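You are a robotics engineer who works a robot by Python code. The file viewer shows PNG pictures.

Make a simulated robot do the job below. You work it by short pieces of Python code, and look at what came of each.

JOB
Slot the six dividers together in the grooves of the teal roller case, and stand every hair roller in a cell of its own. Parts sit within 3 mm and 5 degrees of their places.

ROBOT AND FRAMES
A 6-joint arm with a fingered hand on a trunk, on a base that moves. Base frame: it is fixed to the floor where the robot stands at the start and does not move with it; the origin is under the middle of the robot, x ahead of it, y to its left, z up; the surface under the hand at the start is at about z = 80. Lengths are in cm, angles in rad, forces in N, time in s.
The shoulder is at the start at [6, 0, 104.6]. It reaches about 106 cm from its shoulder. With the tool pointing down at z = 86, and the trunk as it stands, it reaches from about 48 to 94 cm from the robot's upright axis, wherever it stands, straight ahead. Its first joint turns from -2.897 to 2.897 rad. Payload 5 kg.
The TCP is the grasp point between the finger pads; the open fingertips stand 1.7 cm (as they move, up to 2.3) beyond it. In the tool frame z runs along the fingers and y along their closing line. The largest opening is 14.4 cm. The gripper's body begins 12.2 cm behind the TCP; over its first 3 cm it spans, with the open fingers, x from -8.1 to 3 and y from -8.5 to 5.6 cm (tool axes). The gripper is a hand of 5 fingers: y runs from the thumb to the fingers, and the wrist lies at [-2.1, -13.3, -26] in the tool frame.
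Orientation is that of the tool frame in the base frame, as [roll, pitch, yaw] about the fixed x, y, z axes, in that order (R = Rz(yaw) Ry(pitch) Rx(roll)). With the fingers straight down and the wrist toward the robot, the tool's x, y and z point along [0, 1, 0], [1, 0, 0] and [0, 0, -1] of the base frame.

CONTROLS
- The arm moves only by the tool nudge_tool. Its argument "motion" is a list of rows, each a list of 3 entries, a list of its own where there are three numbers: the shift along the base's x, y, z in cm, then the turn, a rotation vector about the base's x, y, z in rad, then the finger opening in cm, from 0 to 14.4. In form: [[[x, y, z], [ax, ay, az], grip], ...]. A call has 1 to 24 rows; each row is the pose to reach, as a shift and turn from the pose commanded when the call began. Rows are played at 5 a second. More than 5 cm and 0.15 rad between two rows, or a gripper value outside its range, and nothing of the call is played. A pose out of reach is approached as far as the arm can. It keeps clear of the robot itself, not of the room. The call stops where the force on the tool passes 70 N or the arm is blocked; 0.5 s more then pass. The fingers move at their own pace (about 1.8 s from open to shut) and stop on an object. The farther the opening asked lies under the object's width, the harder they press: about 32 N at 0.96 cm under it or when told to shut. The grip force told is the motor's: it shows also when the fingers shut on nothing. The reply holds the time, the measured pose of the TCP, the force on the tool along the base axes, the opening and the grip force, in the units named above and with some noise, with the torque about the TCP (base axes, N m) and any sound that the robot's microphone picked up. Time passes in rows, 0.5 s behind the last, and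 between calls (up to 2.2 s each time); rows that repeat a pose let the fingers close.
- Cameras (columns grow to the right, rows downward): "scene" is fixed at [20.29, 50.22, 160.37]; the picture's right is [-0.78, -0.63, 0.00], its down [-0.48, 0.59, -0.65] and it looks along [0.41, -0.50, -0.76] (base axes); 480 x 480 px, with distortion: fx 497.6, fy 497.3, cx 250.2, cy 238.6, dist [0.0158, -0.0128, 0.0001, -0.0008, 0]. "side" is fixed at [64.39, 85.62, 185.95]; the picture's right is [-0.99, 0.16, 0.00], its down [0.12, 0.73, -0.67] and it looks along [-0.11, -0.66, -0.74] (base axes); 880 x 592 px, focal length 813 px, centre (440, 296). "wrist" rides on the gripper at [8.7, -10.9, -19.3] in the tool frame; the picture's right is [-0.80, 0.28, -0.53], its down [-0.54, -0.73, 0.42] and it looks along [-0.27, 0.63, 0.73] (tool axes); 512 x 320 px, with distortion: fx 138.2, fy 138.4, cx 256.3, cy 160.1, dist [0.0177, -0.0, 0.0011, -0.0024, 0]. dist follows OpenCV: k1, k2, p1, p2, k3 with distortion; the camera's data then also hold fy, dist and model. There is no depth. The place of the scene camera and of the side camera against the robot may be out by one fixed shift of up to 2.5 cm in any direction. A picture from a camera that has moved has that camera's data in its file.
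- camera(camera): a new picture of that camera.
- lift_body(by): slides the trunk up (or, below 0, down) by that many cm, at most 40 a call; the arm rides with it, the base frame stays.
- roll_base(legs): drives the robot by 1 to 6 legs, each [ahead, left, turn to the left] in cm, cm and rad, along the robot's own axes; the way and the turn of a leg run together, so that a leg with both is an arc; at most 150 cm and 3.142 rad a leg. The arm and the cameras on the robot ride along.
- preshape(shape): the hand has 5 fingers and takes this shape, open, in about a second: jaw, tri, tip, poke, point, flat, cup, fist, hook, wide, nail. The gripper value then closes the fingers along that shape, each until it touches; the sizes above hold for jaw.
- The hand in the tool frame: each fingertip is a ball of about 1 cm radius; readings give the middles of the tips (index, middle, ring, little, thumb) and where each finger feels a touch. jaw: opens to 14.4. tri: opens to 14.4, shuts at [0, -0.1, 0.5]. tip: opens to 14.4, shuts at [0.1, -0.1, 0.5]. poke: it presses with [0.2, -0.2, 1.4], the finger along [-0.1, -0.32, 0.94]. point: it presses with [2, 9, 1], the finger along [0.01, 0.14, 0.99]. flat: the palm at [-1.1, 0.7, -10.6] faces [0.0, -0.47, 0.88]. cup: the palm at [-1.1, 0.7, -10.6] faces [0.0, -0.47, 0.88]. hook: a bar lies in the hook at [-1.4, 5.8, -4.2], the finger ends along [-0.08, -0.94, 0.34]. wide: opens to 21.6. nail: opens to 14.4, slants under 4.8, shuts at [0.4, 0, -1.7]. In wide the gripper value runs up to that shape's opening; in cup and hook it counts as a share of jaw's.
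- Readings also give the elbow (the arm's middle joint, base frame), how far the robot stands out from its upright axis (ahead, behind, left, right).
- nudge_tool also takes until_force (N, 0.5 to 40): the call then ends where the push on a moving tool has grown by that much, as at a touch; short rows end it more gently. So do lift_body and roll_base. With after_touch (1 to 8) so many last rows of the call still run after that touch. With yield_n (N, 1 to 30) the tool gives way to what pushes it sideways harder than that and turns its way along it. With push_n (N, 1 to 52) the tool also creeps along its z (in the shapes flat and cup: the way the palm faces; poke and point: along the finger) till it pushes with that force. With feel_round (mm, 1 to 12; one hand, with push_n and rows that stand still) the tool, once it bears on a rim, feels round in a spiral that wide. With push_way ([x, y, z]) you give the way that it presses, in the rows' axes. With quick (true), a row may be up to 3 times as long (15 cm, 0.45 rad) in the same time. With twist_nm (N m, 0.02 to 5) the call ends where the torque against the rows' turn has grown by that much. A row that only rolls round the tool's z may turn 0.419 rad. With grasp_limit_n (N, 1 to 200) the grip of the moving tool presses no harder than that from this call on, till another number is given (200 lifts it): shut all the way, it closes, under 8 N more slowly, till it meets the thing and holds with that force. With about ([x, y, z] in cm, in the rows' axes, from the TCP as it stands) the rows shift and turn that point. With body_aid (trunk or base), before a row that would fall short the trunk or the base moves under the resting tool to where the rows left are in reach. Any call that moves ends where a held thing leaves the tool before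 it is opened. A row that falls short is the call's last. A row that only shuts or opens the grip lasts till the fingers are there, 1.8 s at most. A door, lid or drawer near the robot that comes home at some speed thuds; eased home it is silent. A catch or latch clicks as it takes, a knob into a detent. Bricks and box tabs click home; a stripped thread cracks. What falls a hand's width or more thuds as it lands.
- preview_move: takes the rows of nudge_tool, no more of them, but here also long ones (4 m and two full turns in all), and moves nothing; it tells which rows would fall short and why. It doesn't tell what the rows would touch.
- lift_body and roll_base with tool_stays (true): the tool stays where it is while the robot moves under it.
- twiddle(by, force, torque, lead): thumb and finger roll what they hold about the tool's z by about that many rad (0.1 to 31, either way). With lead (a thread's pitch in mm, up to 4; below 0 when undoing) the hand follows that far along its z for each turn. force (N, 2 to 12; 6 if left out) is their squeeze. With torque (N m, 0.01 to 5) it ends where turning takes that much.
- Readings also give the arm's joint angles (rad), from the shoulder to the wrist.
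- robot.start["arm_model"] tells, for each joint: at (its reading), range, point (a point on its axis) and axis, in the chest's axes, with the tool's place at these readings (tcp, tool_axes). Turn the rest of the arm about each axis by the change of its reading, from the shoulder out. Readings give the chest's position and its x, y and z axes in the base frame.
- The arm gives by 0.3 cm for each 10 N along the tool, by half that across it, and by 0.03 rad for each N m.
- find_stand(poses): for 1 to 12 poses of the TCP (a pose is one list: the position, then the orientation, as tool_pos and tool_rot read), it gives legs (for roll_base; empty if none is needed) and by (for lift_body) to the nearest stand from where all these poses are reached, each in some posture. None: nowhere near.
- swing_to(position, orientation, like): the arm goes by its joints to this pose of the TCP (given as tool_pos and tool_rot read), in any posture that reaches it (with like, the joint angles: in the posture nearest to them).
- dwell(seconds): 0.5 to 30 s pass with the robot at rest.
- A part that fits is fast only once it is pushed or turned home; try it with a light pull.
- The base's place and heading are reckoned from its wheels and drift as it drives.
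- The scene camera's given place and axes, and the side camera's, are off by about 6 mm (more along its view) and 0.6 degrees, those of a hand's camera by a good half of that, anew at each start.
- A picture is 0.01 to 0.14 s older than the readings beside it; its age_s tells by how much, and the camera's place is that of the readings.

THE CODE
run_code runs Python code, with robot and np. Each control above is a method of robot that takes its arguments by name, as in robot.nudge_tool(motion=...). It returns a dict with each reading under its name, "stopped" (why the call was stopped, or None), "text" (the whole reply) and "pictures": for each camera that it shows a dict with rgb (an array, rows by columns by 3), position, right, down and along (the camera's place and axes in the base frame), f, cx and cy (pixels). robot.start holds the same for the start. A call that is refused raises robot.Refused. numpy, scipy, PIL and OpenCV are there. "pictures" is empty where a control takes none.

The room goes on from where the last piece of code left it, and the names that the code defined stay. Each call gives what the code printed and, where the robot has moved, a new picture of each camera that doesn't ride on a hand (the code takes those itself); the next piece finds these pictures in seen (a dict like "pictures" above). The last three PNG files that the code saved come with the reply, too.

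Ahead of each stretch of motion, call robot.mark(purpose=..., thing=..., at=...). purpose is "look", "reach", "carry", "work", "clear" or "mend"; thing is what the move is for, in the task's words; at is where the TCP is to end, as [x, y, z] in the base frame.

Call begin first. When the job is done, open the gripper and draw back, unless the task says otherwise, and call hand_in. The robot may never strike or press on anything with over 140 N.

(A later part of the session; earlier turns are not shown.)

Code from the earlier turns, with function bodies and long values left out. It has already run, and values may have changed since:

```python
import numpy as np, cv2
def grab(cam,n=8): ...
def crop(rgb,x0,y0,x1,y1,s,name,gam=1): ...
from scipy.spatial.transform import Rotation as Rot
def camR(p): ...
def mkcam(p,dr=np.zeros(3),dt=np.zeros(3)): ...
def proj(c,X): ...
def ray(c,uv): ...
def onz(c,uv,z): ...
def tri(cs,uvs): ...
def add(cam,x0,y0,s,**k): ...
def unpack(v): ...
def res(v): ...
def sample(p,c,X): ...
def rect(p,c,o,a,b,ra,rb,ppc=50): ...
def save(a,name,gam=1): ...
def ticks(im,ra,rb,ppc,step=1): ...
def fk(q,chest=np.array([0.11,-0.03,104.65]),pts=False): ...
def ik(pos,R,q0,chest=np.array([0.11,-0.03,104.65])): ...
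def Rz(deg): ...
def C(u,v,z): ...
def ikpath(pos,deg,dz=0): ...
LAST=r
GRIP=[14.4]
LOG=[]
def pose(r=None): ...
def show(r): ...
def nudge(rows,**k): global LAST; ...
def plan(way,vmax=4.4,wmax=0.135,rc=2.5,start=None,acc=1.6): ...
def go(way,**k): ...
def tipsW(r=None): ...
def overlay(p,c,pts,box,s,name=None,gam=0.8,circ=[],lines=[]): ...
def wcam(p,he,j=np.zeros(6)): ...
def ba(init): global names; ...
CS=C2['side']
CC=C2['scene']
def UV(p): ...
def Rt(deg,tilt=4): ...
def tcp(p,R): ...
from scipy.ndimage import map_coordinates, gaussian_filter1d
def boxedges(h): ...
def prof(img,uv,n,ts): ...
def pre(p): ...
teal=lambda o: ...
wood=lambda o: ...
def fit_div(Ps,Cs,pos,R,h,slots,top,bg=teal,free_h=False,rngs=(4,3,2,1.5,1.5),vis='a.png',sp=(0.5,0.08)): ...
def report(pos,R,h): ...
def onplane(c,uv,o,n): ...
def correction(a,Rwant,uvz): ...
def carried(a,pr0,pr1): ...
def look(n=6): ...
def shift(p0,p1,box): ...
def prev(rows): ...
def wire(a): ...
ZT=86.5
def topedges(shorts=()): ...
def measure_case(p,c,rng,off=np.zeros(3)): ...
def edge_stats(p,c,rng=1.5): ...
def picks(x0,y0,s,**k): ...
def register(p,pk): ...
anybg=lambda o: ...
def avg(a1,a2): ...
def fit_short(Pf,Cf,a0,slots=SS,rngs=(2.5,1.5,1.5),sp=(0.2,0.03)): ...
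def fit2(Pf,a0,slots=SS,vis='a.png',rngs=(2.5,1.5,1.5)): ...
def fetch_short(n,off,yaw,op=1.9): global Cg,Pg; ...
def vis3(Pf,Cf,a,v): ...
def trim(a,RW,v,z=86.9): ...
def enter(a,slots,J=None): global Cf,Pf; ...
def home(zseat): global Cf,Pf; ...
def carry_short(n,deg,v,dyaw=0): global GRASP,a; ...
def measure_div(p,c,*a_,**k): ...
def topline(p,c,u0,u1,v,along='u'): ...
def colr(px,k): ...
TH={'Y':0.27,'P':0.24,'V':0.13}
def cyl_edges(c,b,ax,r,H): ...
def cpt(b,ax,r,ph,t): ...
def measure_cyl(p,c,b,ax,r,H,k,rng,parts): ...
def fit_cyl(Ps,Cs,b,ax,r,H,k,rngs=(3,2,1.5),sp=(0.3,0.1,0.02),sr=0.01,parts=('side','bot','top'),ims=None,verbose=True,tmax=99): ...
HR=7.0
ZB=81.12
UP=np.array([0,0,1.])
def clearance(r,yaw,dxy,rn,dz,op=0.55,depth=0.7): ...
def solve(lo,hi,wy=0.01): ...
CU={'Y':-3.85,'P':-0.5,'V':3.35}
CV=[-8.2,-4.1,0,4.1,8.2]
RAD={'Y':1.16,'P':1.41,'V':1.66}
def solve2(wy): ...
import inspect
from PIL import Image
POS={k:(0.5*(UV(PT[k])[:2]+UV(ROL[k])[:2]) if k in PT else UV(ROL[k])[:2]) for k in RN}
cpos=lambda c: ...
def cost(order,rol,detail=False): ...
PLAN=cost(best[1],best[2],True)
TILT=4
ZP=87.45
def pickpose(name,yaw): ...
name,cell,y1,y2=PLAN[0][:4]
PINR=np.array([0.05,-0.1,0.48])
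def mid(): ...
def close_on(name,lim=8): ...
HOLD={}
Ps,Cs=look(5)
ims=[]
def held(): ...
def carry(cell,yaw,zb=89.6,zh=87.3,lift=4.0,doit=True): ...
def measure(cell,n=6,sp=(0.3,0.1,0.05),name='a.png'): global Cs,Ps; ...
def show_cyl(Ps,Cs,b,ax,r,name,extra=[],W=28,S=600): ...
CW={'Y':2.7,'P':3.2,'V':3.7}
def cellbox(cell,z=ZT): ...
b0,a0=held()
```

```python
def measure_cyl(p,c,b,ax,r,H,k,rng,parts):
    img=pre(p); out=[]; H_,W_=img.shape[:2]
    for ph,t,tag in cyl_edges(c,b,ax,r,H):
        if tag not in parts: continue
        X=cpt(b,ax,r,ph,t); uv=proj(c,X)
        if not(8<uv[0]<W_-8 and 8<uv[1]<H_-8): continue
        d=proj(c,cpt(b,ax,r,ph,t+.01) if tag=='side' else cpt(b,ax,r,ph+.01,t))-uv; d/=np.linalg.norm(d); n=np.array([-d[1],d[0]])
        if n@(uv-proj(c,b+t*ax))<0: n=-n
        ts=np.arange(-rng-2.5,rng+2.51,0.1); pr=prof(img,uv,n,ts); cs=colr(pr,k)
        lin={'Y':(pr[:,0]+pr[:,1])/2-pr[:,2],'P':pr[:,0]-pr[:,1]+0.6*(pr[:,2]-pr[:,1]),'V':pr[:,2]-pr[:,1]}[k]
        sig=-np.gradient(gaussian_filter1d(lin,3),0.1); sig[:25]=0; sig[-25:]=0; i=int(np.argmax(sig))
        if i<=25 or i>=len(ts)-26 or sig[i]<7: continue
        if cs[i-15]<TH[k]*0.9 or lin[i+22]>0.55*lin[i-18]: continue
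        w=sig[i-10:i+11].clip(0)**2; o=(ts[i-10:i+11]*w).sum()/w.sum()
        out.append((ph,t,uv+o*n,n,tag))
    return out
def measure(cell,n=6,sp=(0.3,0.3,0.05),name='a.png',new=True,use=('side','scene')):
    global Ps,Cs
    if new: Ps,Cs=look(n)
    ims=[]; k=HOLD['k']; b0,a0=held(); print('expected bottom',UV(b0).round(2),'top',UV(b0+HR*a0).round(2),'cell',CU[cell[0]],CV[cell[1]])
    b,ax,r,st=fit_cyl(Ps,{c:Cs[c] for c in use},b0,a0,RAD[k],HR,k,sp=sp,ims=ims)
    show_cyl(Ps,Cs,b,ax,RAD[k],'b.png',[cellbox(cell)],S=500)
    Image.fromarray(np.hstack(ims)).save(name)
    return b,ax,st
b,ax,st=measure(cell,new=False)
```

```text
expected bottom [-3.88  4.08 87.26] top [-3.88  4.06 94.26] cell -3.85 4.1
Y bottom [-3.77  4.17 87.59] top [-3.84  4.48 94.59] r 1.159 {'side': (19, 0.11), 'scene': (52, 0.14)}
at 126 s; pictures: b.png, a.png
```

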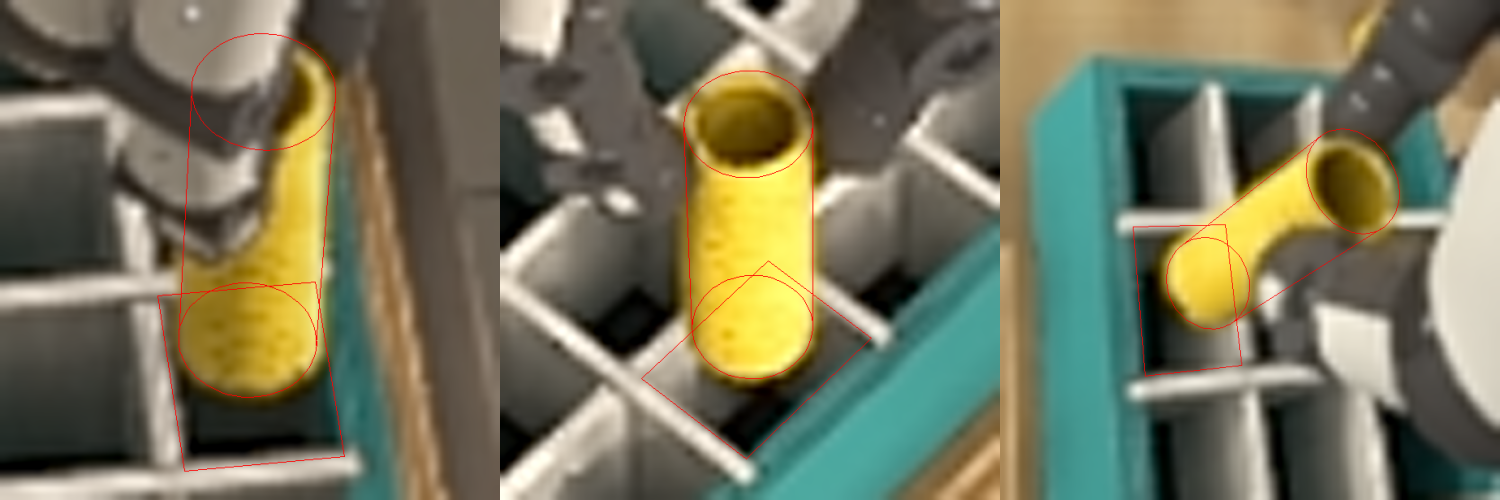

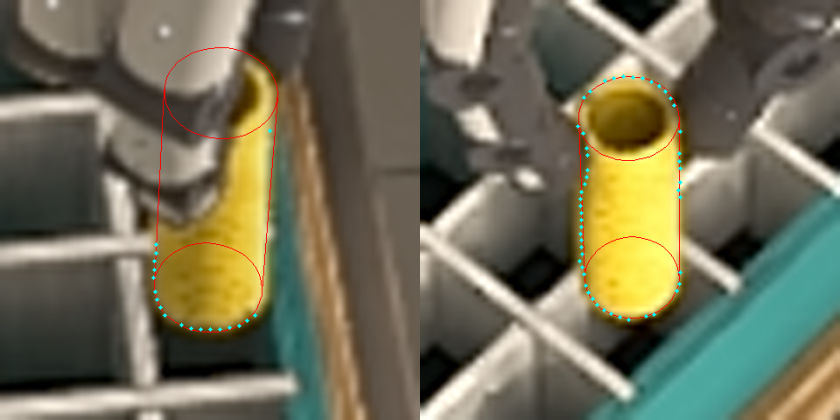

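```python
ZF=81.95
def lower(cell,b,ax,over=0.3,f=1.8,duv=None):
    c=C(CU[cell[0]],CV[cell[1]],ZF); ref=b+ax*1.2
    d=c-ref; d[2]=0
    if duv is not None: d=C(duv[0],duv[1],0)-C(0,0,0)
    h0=b[2]-ZT; H=b[2]-ZF
    print('corr',(UV(C(0,0,0)+d)[:2]).round(2),'drop',round(H,2))
    zs=list(np.linspace(0,h0+0.45,max(3,int(np.ceil((h0+0.45)/0.38)))+1)[1:])
    zs+=list(np.linspace(zs[-1],H-0.55,4)[1:]); zs+=list(np.linspace(zs[-1],H+over,int(np.ceil((0.55+over)/0.17))+1)[1:])
    rows=[[d*min(1,z/max(0.3,h0*0.55))+[0,0,-z],[0,0,0],0] for z in zs]
    z0=pose()[0][2]; r=nudge(rows,until_force=f); print('went down',round(z0-pose()[0][2],2),'of',round(H,2),'rows',len(rows)); return z0-pose()[0][2],H
lower(cell,b,ax)
Ps,Cs=look(4); show_cyl(Ps,Cs,C(CU[cell[0]],CV[cell[1]],ZF),UP,RAD[cell[0]],'b.png',[cellbox(cell)],S=500)
```

```text
corr [-0.07 -0.12] drop 5.64
t 130.3 pos [49.88, 11.93, 88.74] rot [3.077, -0.005, 2.573] F [-0.3, -0.6, 1.0] T [0.03, 0.0, 0.0] open 1.87 grip 8.0 stop stopped in row 13: the force on the tool changed by as much as was asked; the commanded pose now lies on the row's line, as far along as the tool got
   idx [0.14, 2.01, 0.56] thumb [-0.05, -1.98, 0.5] q [0.051, -0.138, 0.0, 2.162, 0.527, 1.054, -1.787] chest z 92.64
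   > touch: [[0.06, 1.21, 0.51], -, -, -, [-0.03, -1.07, 0.56]]
   > joints allow a turn about the tool's z of: [0.524, -1.222]
   > stopped in row 13: the force on the tool changed by as much as was asked; the commanded pose now lies on the row's line, as far along as the tool got
went down 5.36 of 5.64 rows 13
at 130 s; pictures: scene, side, b.png
```

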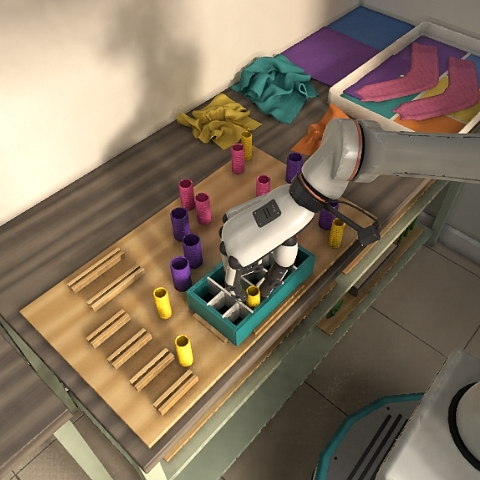

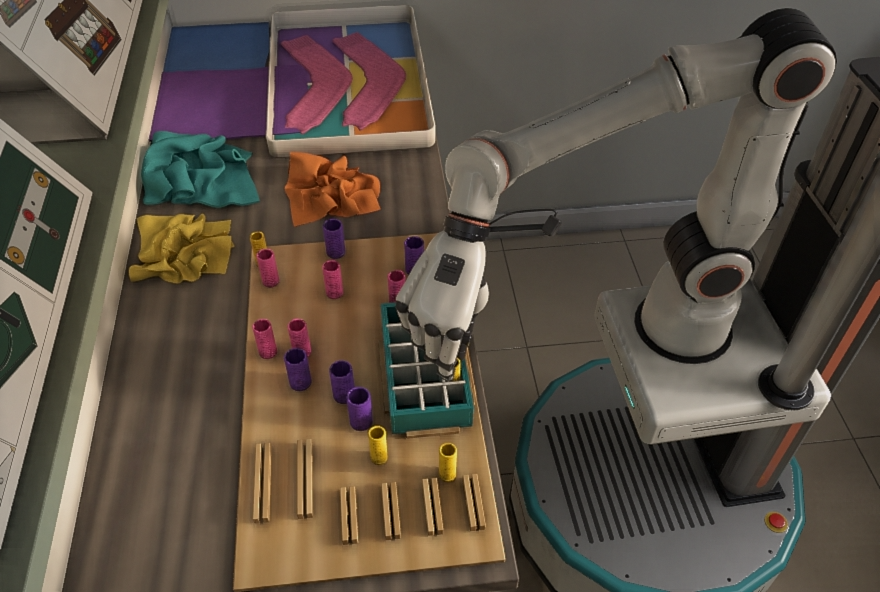

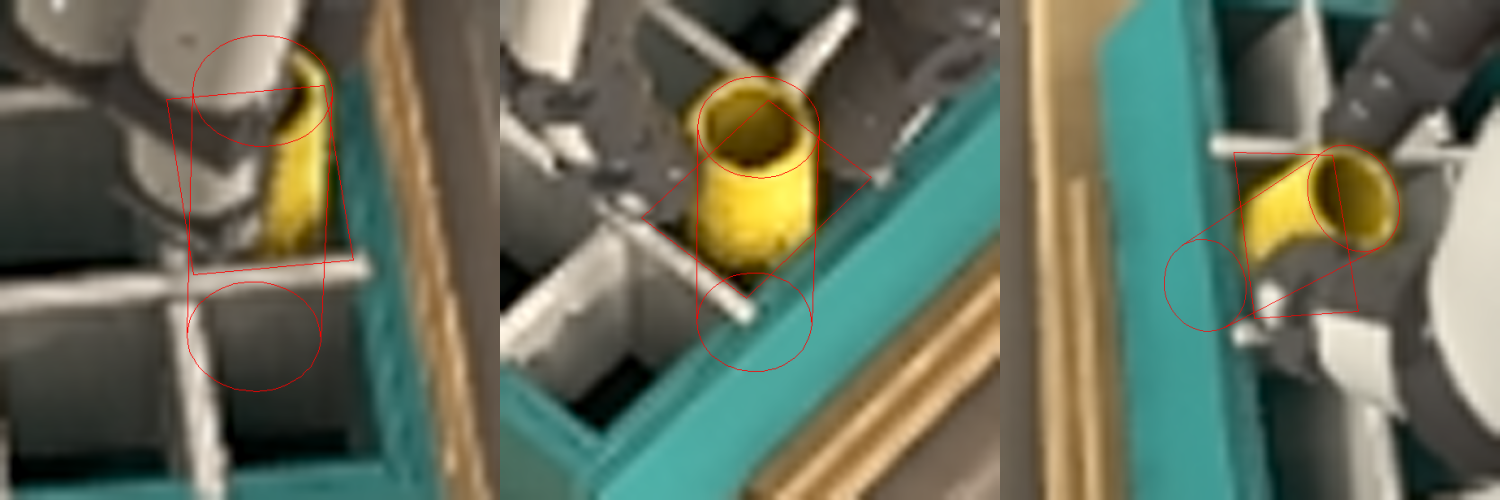

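```python
def pickpose(name,yaw):
    R=Rt(yaw,TILT); return C(*POS[name],ZP)-R@PINR,R
def release(k,extra=0.6):
    p0,_=pose(); robot.mark(purpose='clear',thing='hair roller',at=[float(x) for x in p0+[0,0,4]])
    nudge([[[0,0,0.02],[0,0,0],2*RAD[k]+extra]])
def reach(name,yaw,opx=1.8,zt=93.3):
    pg,Rg=pickpose(name,yaw); p0,Rn=pose(); op=2*RAD[name[0]]+opx; g=GRIP[0]
    e=pg[:2]-p0[:2]; e/=np.linalg.norm(e)
    way=[(p0+[0,0,3.0],Rn,g),(np.r_[p0[:2]+e*1.0,zt+0.5],Rn,g),(np.r_[pg[:2]-e*0.8,zt+0.3],Rg,op),(pg+[0,0,3.3],None,op),(pg,None,op)]
    rows=plan(way,vmax=4.2,acc=1.2,rc=1.5); print('rows',len(rows),pg.round(2)); assert len(rows)<=24
    if not prev(rows): return False
    robot.mark(purpose='reach',thing='hair roller',at=[float(x) for x in pg]); nudge(rows); return True
def check_pick(name):
    global Ps,Cs
    Ps,Cs=look(5); ims=[]
    b,ax,r,st=fit_cyl(Ps,Cs,C(*POS[name],ZB),UP,RAD[name[0]],HR,name[0],sp=(0.3,0.05,0.005),ims=ims)
    T=tipsW(); print('tips',UV(T[0]).round(2),UV(T[4]).round(2),'mid',UV((T[0]+T[4])/2).round(2),'want',POS[name].round(2))
    ims2=[]
    for n in Cs:
        m=proj(Cs[n],(T[0]+T[4])/2).astype(int); W=35 if n!='wrist' else 45
        ims2.append(cv2.resize(overlay(Ps[n],Cs[n],[],(m[0]-W,m[1]-W,m[0]+W,m[1]+W),7,circ=[(T[0],0.9),(T[4],0.9)]),(420,420),interpolation=cv2.INTER_AREA))
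    Image.fromarray(np.vstack([np.hstack(ims),np.hstack(ims2)])).save('a.png')
    return b,st
def verify_before(name):
    """fixed-camera check that the roller still stands where it was measured"""
    P_={c:grab(c,3) for c in ('side','scene')}
    b,ax,r,st=fit_cyl(P_,{'side':CS,'scene':CC},C(*POS[name],ZB),UP,RAD[name[0]],HR,name[0],sp=(0.3,0.02,0.003))
    ok=sum(v[0] for v in st.values())>=15 and np.linalg.norm(UV(b)[:2]-POS[name])<0.35
    print('still there' if ok else 'CHECK',name,POS[name].round(2)); return ok
I=1; name,cell,y1,y2=PLAN[I][:4]
pg,Rg=pickpose(name,y1); p0,Rn=pose()
ok=verify_before(name) and prev([[pg-p0+[0,0,9],Rot.from_matrix(Rg@Rn.T).as_rotvec(),3],[pg-p0,Rot.from_matrix(Rg@Rn.T).as_rotvec(),3]])
if ok:
    release('Y')
    if reach(name,y1): check_pick(name)
```

```text
P bottom [24.81 -7.2  81.12] top [24.78 -6.96 88.12] r 1.416 {'side': (76, 0.18), 'scene': (63, 0.29)}
still there P4 [24.71 -7.04]
every row is in reach
t 132.6 pos [49.84, 12.06, 88.66] rot [3.077, -0.005, 2.573] F [0.4, 0.7, 0.5] T [0.02, -0.05, -0.02] open 2.68 grip 0.1 stop None
   idx [-0.03, 2.41, 0.57] thumb [0.03, -2.54, 0.44] q [0.049, -0.136, 0.0, 2.161, 0.529, 1.052, -1.785] chest z 92.64
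   > joints allow a turn about the tool's z of: [0.524, -1.222]
rows 13 [77.91 -0.22 87.94]
every row is in reach
t 135.9 pos [78.09, -0.4, 87.62] rot [3.074, 0.003, 2.577] F [-0.3, -0.6, 0.0] T [0.0, -0.02, -0.01] open 4.48 grip 0.1 stop None
   idx [-0.02, 3.34, 0.53] thumb [0.03, -3.38, 0.44] q [0.213, 0.712, 0.0, 1.054, 0.321, 1.41, -1.838] chest z 92.67
   > joints allow a turn about the tool's z of: [2.793, -0.349]
P bottom [24.83 -7.08 81.16] top [24.7  -7.01 88.16] r 1.398 {'side': (76, 0.31), 'scene': (63, 0.2), 'wrist': (70, 0.23)}
tips [26.68 -4.27 87.32] [ 23.29 -10.06  86.95] mid [24.99 -7.17 87.13] want [24.71 -7.04]
at 136 s; pictures: scene, side, a.png
```

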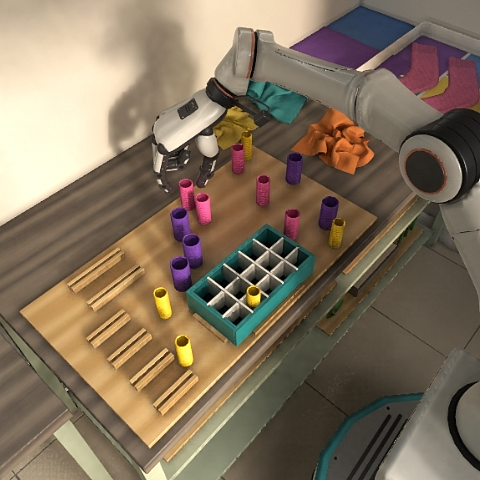

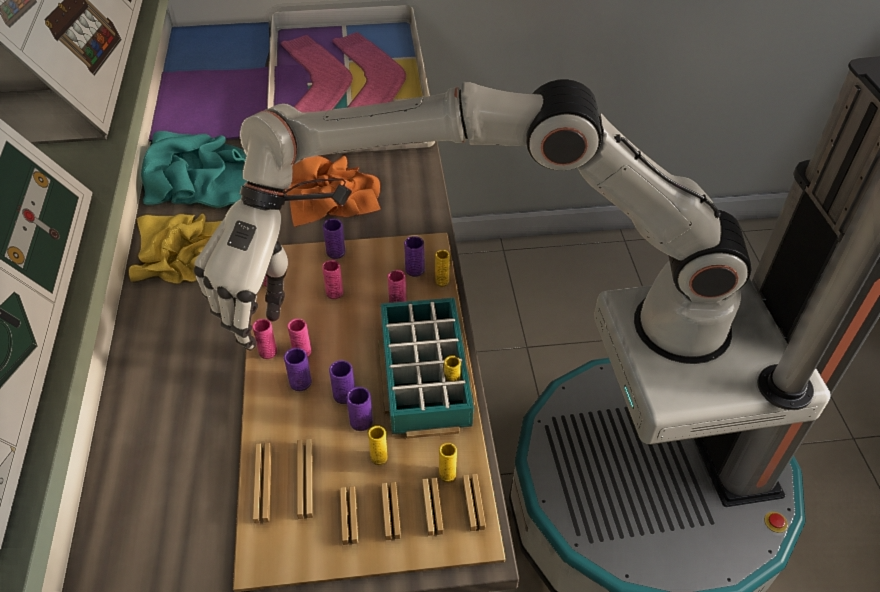

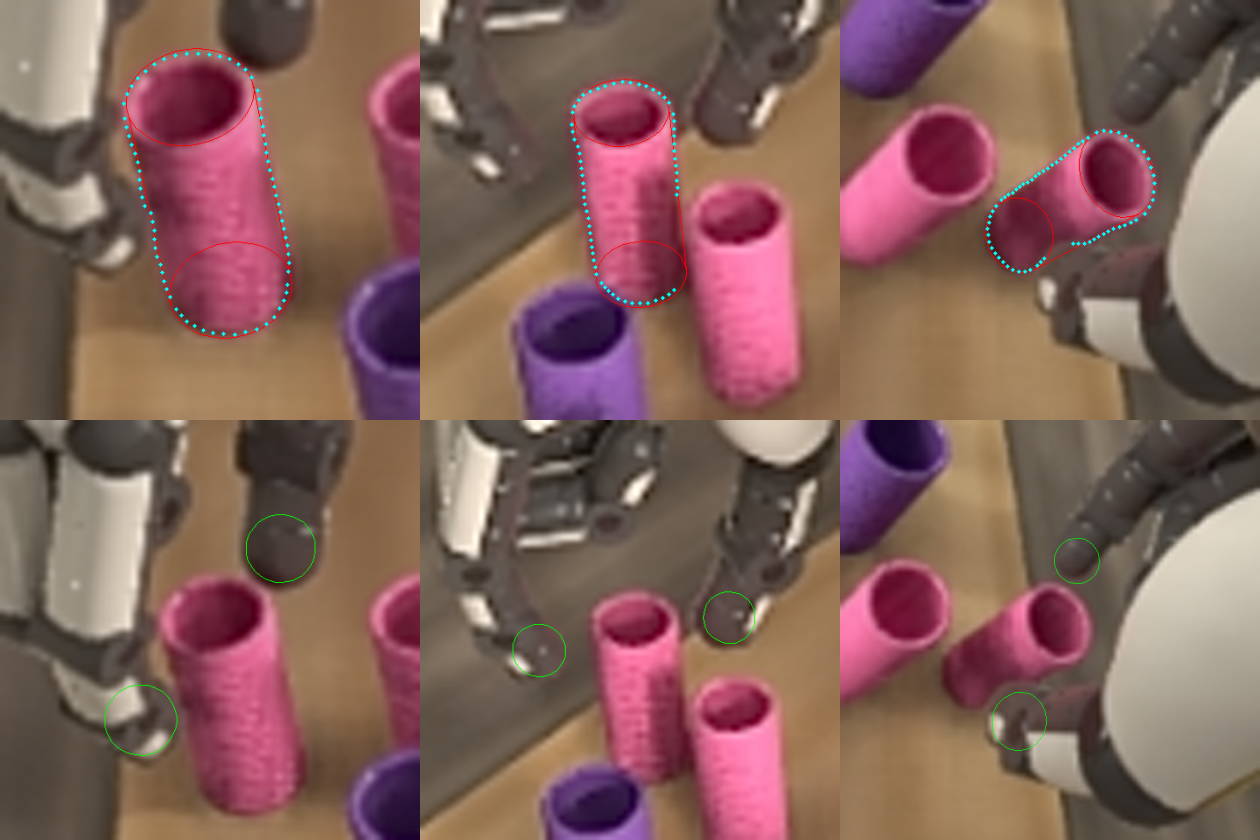

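```python
def sag(p): return 0.2*np.clip((np.hypot(p[0],p[1])-58)/20,0,1)
def close_on(name,lim=8,xy=None):
    xy=POS[name] if xy is None else np.array(xy)
    t=C(*xy,ZP); t[2]+=sag(t); d=t-mid()
    if np.linalg.norm(d)>0.8: raise Exception('far off %s'%d)
    rows=[]
    if np.linalg.norm(d)>0.15: rows=[[d*0.85,[0,0,0],GRIP[0]-0.5]]
    else: d=d*0
    rows+=[[d*0.85,[0,0,0],0]]
    r=nudge(rows,grasp_limit_n=lim)
    p,R=pose(); m=mid()
    HOLD['b']=R.T@(C(*xy,ZB+sag(t))-p); HOLD['ax']=R.T@UP; HOLD['zp']=p[2]-sag(t); HOLD['k']=name[0]
    T=tipsW(); print('tips',UV(T[0]).round(2),UV(T[4]).round(2),'mid',UV(m).round(2),'want',xy.round(2))
    gap=np.linalg.norm(T[0]-T[4])-2*RAD[name[0]]
    return 1.3<gap<2.15 and r['grip_force']>5
if close_on(name,xy=(24.76,-7.04)):
    if carry(cell,y2): b,ax,st=measure(cell)
```

```text
t 137.8 pos [77.75, -0.05, 88.16] rot [3.074, 0.003, 2.577] F [0.3, -0.1, -0.2] T [-0.02, 0.03, -0.05] open 2.13 grip 5.3 stop None
   idx [0.15, 2.11, 0.61] thumb [0.05, -2.33, 0.4] q [0.209, 0.698, 0.0, 1.065, 0.319, 1.41, -1.834] chest z 92.67
   > touch: [[-0.1, 1.42, 0.5], -, -, -, [-0.24, -1.4, 0.52]]
   > joints allow a turn about the tool's z of: [2.793, -0.524]
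tips [25.57 -4.91 87.69] [23.44 -8.81 87.6 ] mid [24.51 -6.86 87.65] want [24.76 -7.04]
rows 13
every row is in reach
t 141.5 pos [53.05, 11.96, 94.38] rot [3.074, 0.003, 2.577] F [-0.2, 0.4, -0.7] T [0.0, 0.01, 0.01] open 2.27 grip 8.2 stop None
   idx [0.15, 2.11, 0.61] thumb [0.08, -2.22, 0.38] q [0.049, -0.099, 0.0, 1.979, 0.422, 1.175, -1.71] chest z 92.67
   > touch: [[-0.14, 1.42, 0.53], -, -, -, [-0.2, -1.38, 0.51]]
   > joints allow a turn about the tool's z of: [0.698, -1.222]
expected bottom [-0.42  3.93 87.54] top [-0.42  3.93 94.54] cell -0.5 4.1
P bottom [-0.31  4.02 87.56] top [-0.25  4.12 94.56] r 1.419 {'side': (50, 0.21), 'scene': (69, 0.18)}
at 142 s; pictures: scene, side, b.png, a.png
```

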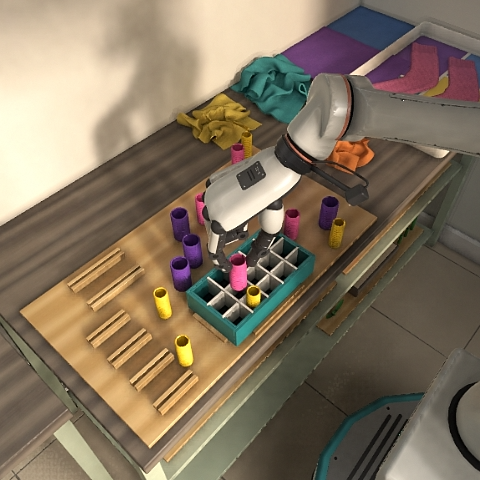

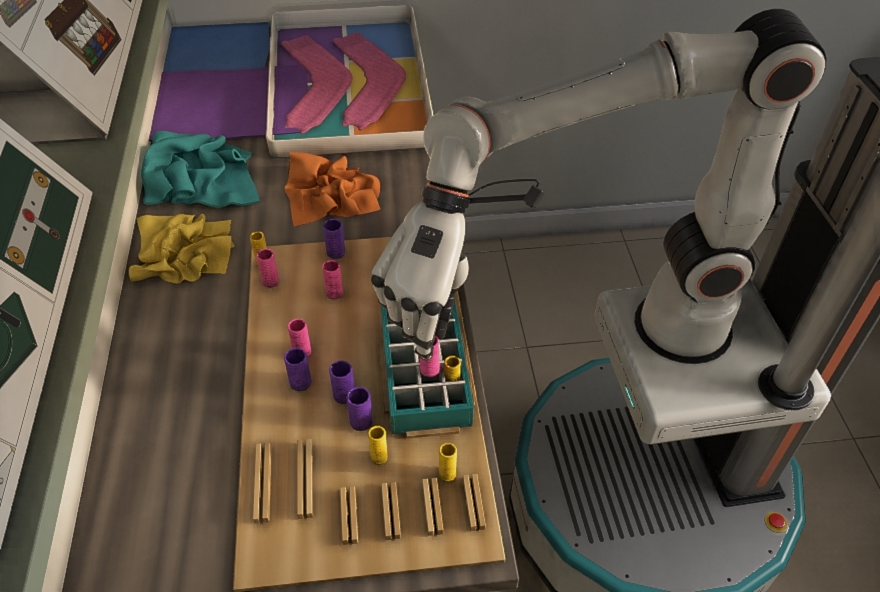

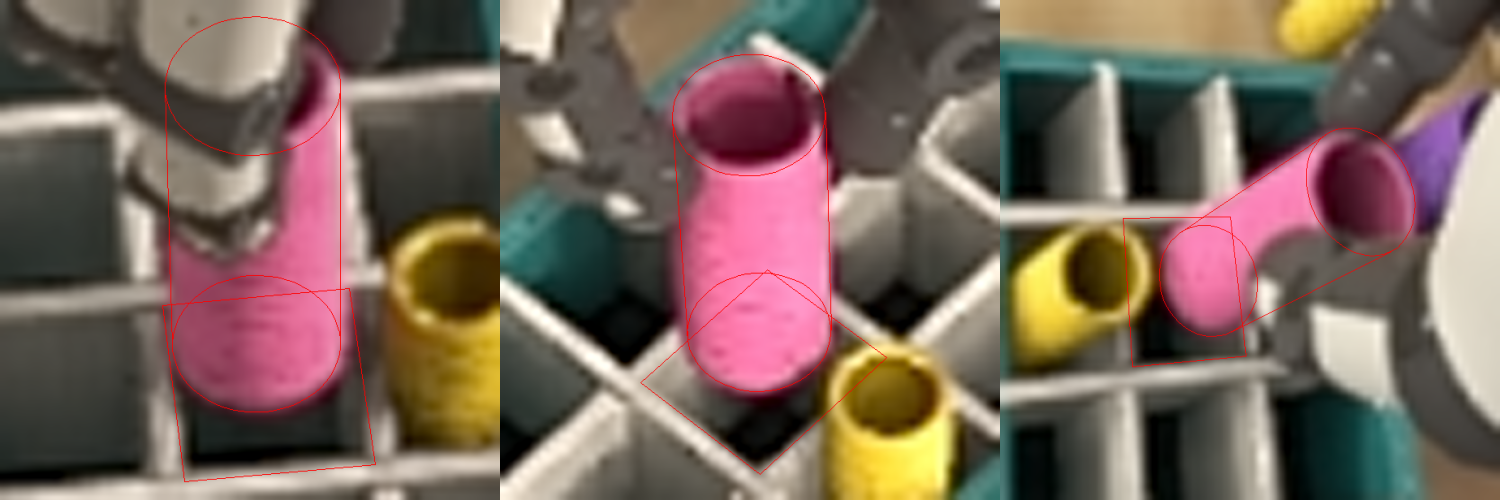

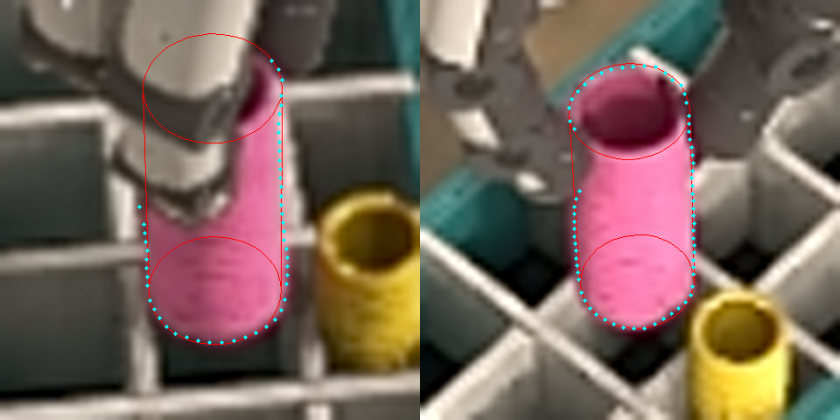

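```python
def settle(n=8,verbose=True):
    global LAST
    rs=[robot.camera(camera='scene') for i in range(n)]
    if 'tool_pos' not in rs[0]: print('no readings with pictures'); return
    L=dict(LAST); P=np.array([r['tool_pos'] for r in rs])
    if verbose: print('settled',P.mean(0).round(2),'sd',P.std(0).round(2),'was',LAST['tool_pos'])
    L['tool_pos']=P.mean(0).tolist(); L['fingertips']=np.mean([r['fingertips'] for r in rs],0).tolist()
    L['tool_rot']=Rot.from_euler('xyz',[r['tool_rot'] for r in rs]).mean().as_euler('xyz').tolist(); LAST=L
settle()
dz,H=lower(cell,b,ax)
Ps,Cs=look(4); show_cyl(Ps,Cs,C(CU[cell[0]],CV[cell[1]],ZF),UP,RAD[cell[0]],'b.png',[cellbox(cell)],S=500)
```

```text
no readings with pictures
corr [-0.2   0.06] drop 5.61
t 145.2 pos [52.72, 12.2, 88.74] rot [3.074, 0.003, 2.577] F [0.4, -0.5, 1.0] T [0.01, 0.0, 0.0] open 2.39 grip 8.0 stop stopped in row 12: the force on the tool changed by as much as was asked; the commanded pose now lies on the row's line, as far along as the tool got
   idx [0.15, 2.11, 0.61] thumb [0.21, -2.23, 0.38] q [0.045, -0.061, 0.0, 2.082, 0.531, 1.051, -1.789] chest z 92.67
   > touch: [[-0.09, 1.4, 0.53], -, -, -, [-0.08, -1.25, 0.5]]
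   > joints allow a turn about the tool's z of: [0.524, -1.222]
   > stopped in row 12: the force on the tool changed by as much as was asked; the commanded pose now lies on the row's line, as far along as the tool got
went down 5.64 of 5.61 rows 12
at 145 s; pictures: scene, side, b.png
```

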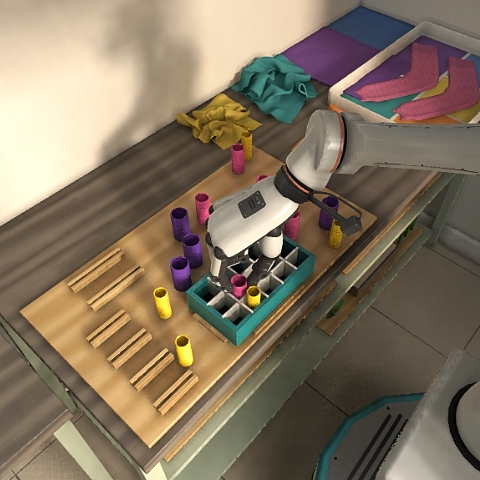

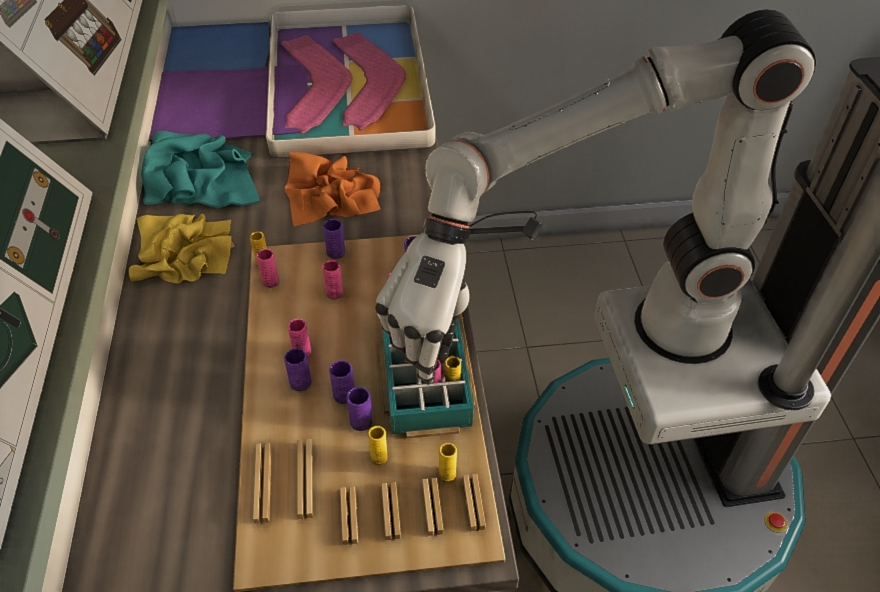

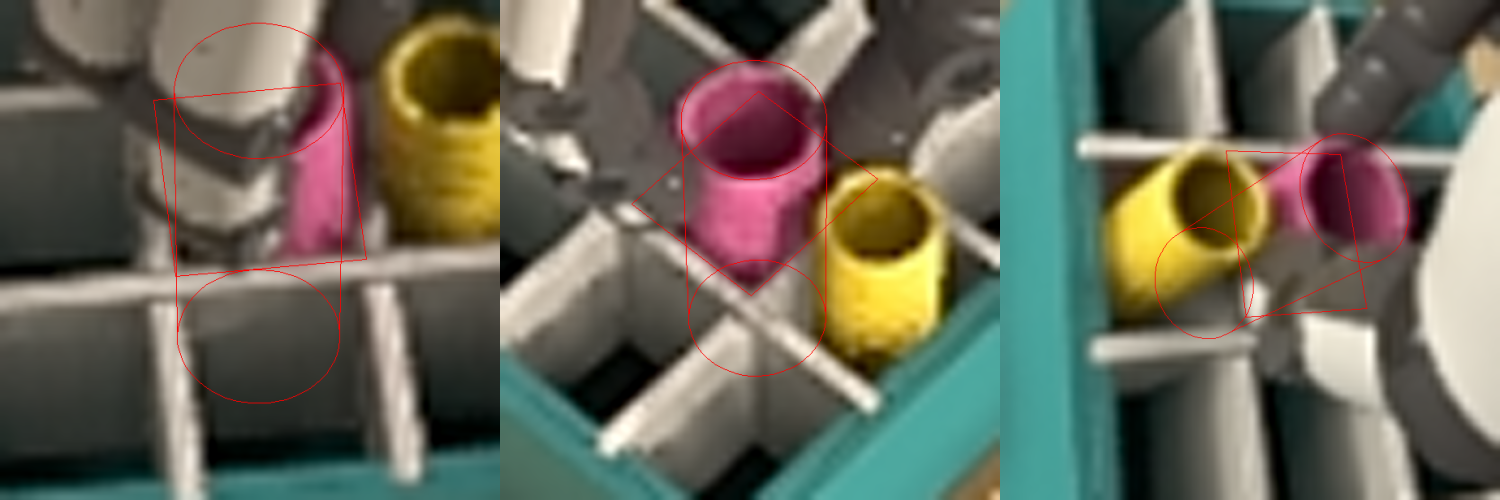

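```python
CMD=np.array([52.74,12.15,88.72])
def nudge(rows,**k):
    global LAST,CMD
    rows=[[[float(x) for x in a],[float(x) for x in b],float(g)] for a,b,g in rows]
    LAST=robot.nudge_tool(motion=rows,**k); GRIP[0]=rows[-1][2]; LOG.append(LAST)
    CMD=CMD+np.array(rows[-1][0]); m=np.array(LAST['tool_pos'])
    if LAST['stopped']: CMD[2]=m[2]
    if np.linalg.norm(rows[-1][0][:2])<1: CMD[:2]=0.7*CMD[:2]+0.3*m[:2]
    if np.linalg.norm(CMD-m)>0.8: print('CMD reset'); CMD=m.copy()
    r=LAST; print('t',r['time_s'],'pos',r['tool_pos'],'meas-cmd',(m-CMD).round(2),'rot',r['tool_rot'],'F',r['ft_force'],'open',r['opening'],'grip',r['grip_force'],'stop',(r['stopped'] or '')[:60])
    known=('time_s','tool_pos','tool_rot','ft_force','wrist_torque','opening','grip_force','shape','fingertips','joint','elbow','trunk travel','robot x','stands out','chest','stopped')
    for l in r['text'].split('\n'):
        if not l.startswith(known): print('   >',l)
    return LAST
def cpose(): return CMD.copy(),pose()[1]
def pickpose(name,yaw):
    R=Rt(yaw,TILT); t=C(*POS[name],ZP); t[2]+=sag(t)*1.5; return t-R@PINR,R
def reach(name,yaw,opx=1.8,zt=93.3):
    pg,Rg=pickpose(name,yaw); p0,Rn=cpose(); op=2*RAD[name[0]]+opx; g=GRIP[0]
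    e=pg[:2]-p0[:2]; e/=np.linalg.norm(e)
    way=[(p0+[0,0,3.0],Rn,g),(np.r_[p0[:2]+e*1.0,zt+0.5],Rn,g),(np.r_[pg[:2]-e*0.8,zt+0.3],Rg,op),(pg+[0,0,3.3],None,op),(pg,None,op)]
    rows=plan(way,vmax=4.2,acc=1.1,rc=1.5,start=(p0,Rn)); print('rows',len(rows),pg.round(2)); assert len(rows)<=24
    if not prev(rows): return False
    robot.mark(purpose='reach',thing='hair roller',at=[float(x) for x in pg]); nudge(rows); return True
def close_on(name,lim=8,xy=None):
    xy=POS[name] if xy is None else np.array(xy)
    t=C(*xy,ZP); t[2]+=sag(t); res=CMD-pose()[0]; d0=t-mid(); d=d0-res*[0.8,0.8,0.4]
    if np.linalg.norm(d0)>0.8: raise Exception('far off %s'%d0)
    rows=[]
    if np.linalg.norm(d0)>0.17: rows=[[d,[0,0,0],GRIP[0]-0.5]]
    else: d=d*0
    rows+=[[d,[0,0,0],0]]
    r=nudge(rows,grasp_limit_n=lim)
    p,R=pose(); m=mid()
    HOLD['b']=R.T@(C(*xy,ZB+sag(t))-p); HOLD['ax']=R.T@UP; HOLD['zp']=p[2]-sag(t); HOLD['k']=name[0]
    T=tipsW(); print('tips',UV(T[0]).round(2),UV(T[4]).round(2),'mid',UV(m).round(2),'want',xy.round(2))
    gap=np.linalg.norm(T[0]-T[4])-2*RAD[name[0]]
    return 1.3<gap<2.15 and r['grip_force']>4
BIAS=np.array([0.1,0.09])
def carry(cell,yaw,zb=89.8,zh=87.3,lift=4.0,doit=True):
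    p,R=cpose(); R2=Rt(yaw,TILT)
    dy=Rot.from_matrix(R2@R.T).as_rotvec()[2]; R2=Rot.from_rotvec([0,0,dy]).as_matrix()@R
    ph=C(CU[cell[0]]-BIAS[0],CV[cell[1]]-BIAS[1],zh)-R2@HOLD['b']
    zt=HOLD['zp']+(zb-ZB)
    e=ph[:2]-p[:2]; L=np.linalg.norm(e); e=e/L
    way=[(p+[0,0,lift+2],None,None),(np.r_[p[:2]+e*0.6,zt+0.9],None,None),(np.r_[ph[:2]-e*0.3,zt+0.9],R2,None),(np.r_[ph[:2],zt-0.3],None,None),(ph,None,None)]
    rows=plan(way,vmax=4.0,acc=1.0,rc=1.2,start=(p,R))
    print('rows',len(rows))
    assert len(rows)<=24
    if not prev(rows) or not doit: return False
    robot.mark(purpose='carry',thing='hair roller',at=[float(x) for x in ph+[0,0,-(zh-81.95)]])
    nudge(rows); return True
def lower(cell,b,ax,over=0.35,f=1.8,duv=None):
    c=C(CU[cell[0]],CV[cell[1]],ZF); ref=b+ax*1.2
    d=c-ref-0.8*(CMD-pose()[0]); d[2]=0
    if duv is not None: d=C(duv[0],duv[1],0)-C(0,0,0)
    h0=b[2]-ZT; H=b[2]-ZF
    print('corr',(UV(C(0,0,0)+d)[:2]).round(2),'drop',round(H,2))
    zs=list(np.linspace(0,h0+0.45,max(3,int(np.ceil((h0+0.45)/0.38)))+1)[1:])
    zs+=list(np.linspace(zs[-1],H-0.55,4)[1:]); zs+=list(np.linspace(zs[-1],H+over,int(np.ceil((0.55+over)/0.17))+1)[1:])
    rows=[[d*min(1,z/max(0.3,h0*0.55))+[0,0,-z],[0,0,0],0] for z in zs]
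    p0=pose()[0]; r=nudge(rows,until_force=f); dp=pose()[0]-p0; print('went down',round(-dp[2],2),'of',round(H,2),'rows',len(rows),'bottom now',UV(b+dp).round(2)); return -dp[2],H
def nxt(I_):
    global I,name,cell,y1,y2
    k=HOLD['k']; n_,c_,a_,b_=PLAN[I_][:4]
    pg,Rg=pickpose(n_,a_); p0,Rn=pose(); rv=Rot.from_matrix(Rg@Rn.T).as_rotvec()
    if not(verify_before(n_) and prev([[pg-p0+[0,0,9.5],rv,3],[pg-p0,rv,3]])): return False
    I=I_; name,cell,y1,y2=n_,c_,a_,b_; print('==',I,name,cell,y1,y2)
    release(k)
    if reach(name,y1): return check_pick(name)
res=nxt(2)
```

```text
V bottom [10.5   8.03 81.12] top [10.5   8.05 88.12] r 1.683 {'side': (62, 0.29), 'scene': (63, 0.15)}
still there V5 [10.47  8.13]
every row is in reach
== 2 V5 ('V', 3) 60.0 60.0
t 146.7 pos [52.83, 12.0, 88.82] meas-cmd [ 0.06 -0.1   0.08] rot [3.074, 0.003, 2.577] F [-0.1, -0.4, 0.3] open 3.39 grip 0.0 stop 
rows 9 [64.3  15.54 88.06]
every row is in reach
t 149.0 pos [64.2, 15.75, 88.08] meas-cmd [-0.1   0.21  0.02] rot [3.07, 0.0, 2.578] F [0.8, -0.1, 0.6] open 5.04 grip 0.1 stop 
V bottom [10.5   8.04 81.18] top [10.4   8.09 88.18] r 1.65 {'side': (40, 0.25), 'scene': (64, 0.15), 'wrist': (60, 0.22)}
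tips [12.17 11.53 87.75] [ 8.65  5.19 87.42] mid [10.41  8.36 87.58] want [10.47  8.13]
at 149 s; pictures: scene, side, a.png
```

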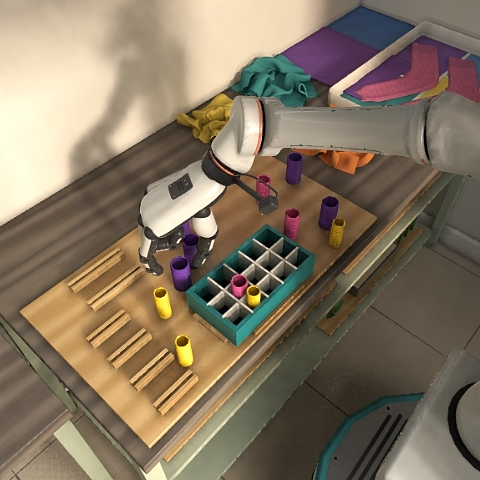

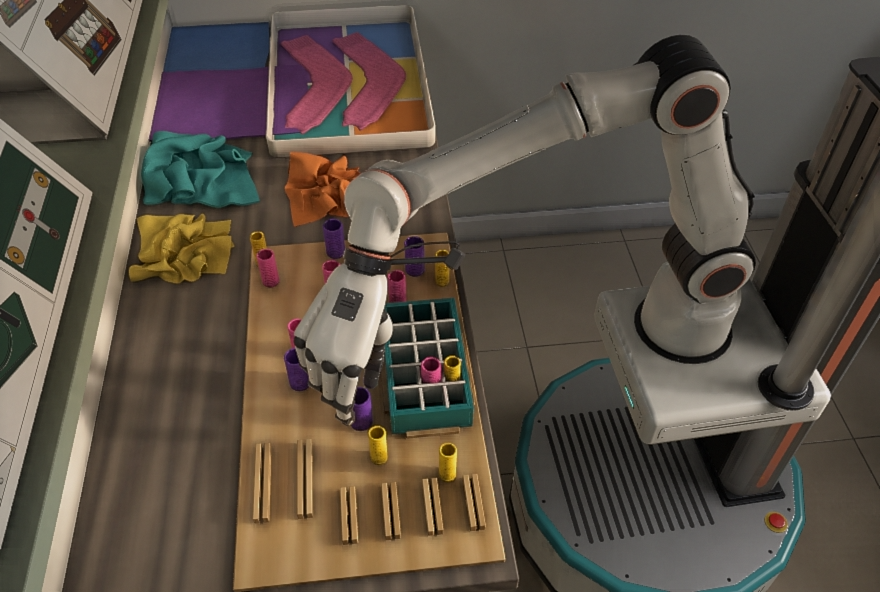

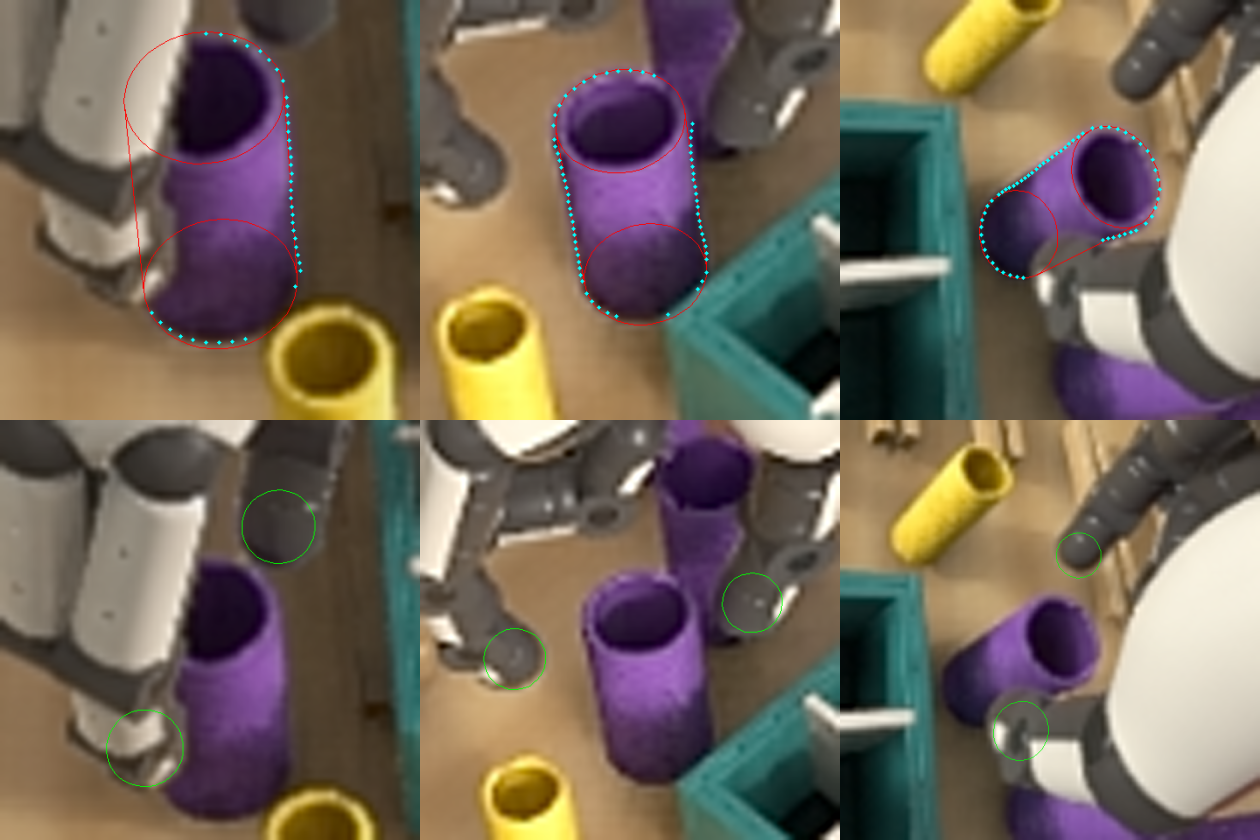

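```python
ps,Rs_=pose(robot.start); w=robot.start['pictures']['wrist']
OFF=Rs_.T@(np.array(w['position'])-ps); RC=Rs_.T@np.array([w['right'],w['down'],w['along']]).T; print(OFF.round(3))
def settle(n=12):
    global LAST
    ws=[robot.camera(camera='wrist')['pictures']['wrist'] for i in range(n)]
    R=pose()[1]; P=np.array([np.array(w['position'])-R@OFF for w in ws])
    print('settled',P.mean(0).round(2),'sd',P.std(0).round(2),'was',np.round(LAST['tool_pos'],2),'minus cmd',(P.mean(0)-CMD).round(2))
    L=dict(LAST); L['tool_pos']=P.mean(0).tolist(); LAST=L
settle()
```

```text
[  8.68 -10.78 -19.42]
settled [64.03 15.64 88.23] sd [0. 0. 0.] was [64.2  15.75 88.08] minus cmd [-0.27  0.11  0.18]
at 149 s; pictures: none, as the robot has not moved
```

```python
LAST=LOG[-1]
if close_on(name,xy=(10.47,8.08)):
    if carry(cell,y2): b,ax,st=measure(cell)
```

```text
t 150.5 pos [64.25, 15.5, 88.02] meas-cmd [-0.01  0.05  0.01] rot [3.07, 0.0, 2.578] F [-0.8, 0.0, -0.2] open 3.11 grip 8.0 stop 
   > touch: [[-0.08, 1.51, 0.45], -, -, -, [0.01, -1.82, 0.56]]
tips [11.62 10.19 87.58] [ 9.21  5.82 87.47] mid [10.42  8.01 87.52] want [10.47  8.08]
rows 9
every row is in reach
t 152.7 pos [56.87, 11.59, 94.18] meas-cmd [ 0.   -0.14  0.06] rot [3.07, 0.0, 2.578] F [-0.3, 0.1, -0.7] open 2.76 grip 7.9 stop 
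   > touch: [[-0.13, 1.55, 0.57], -, -, -, [0.02, -1.78, 0.48]]
expected bottom [ 3.26  3.87 87.36] top [ 3.26  3.87 94.36] cell 3.35 4.1
V bottom [ 3.51  3.65 87.27] top [ 3.44  3.88 94.26] r 1.656 {'side': (50, 0.24), 'scene': (70, 0.24)}
at 153 s; pictures: scene, side, b.png, a.png
```

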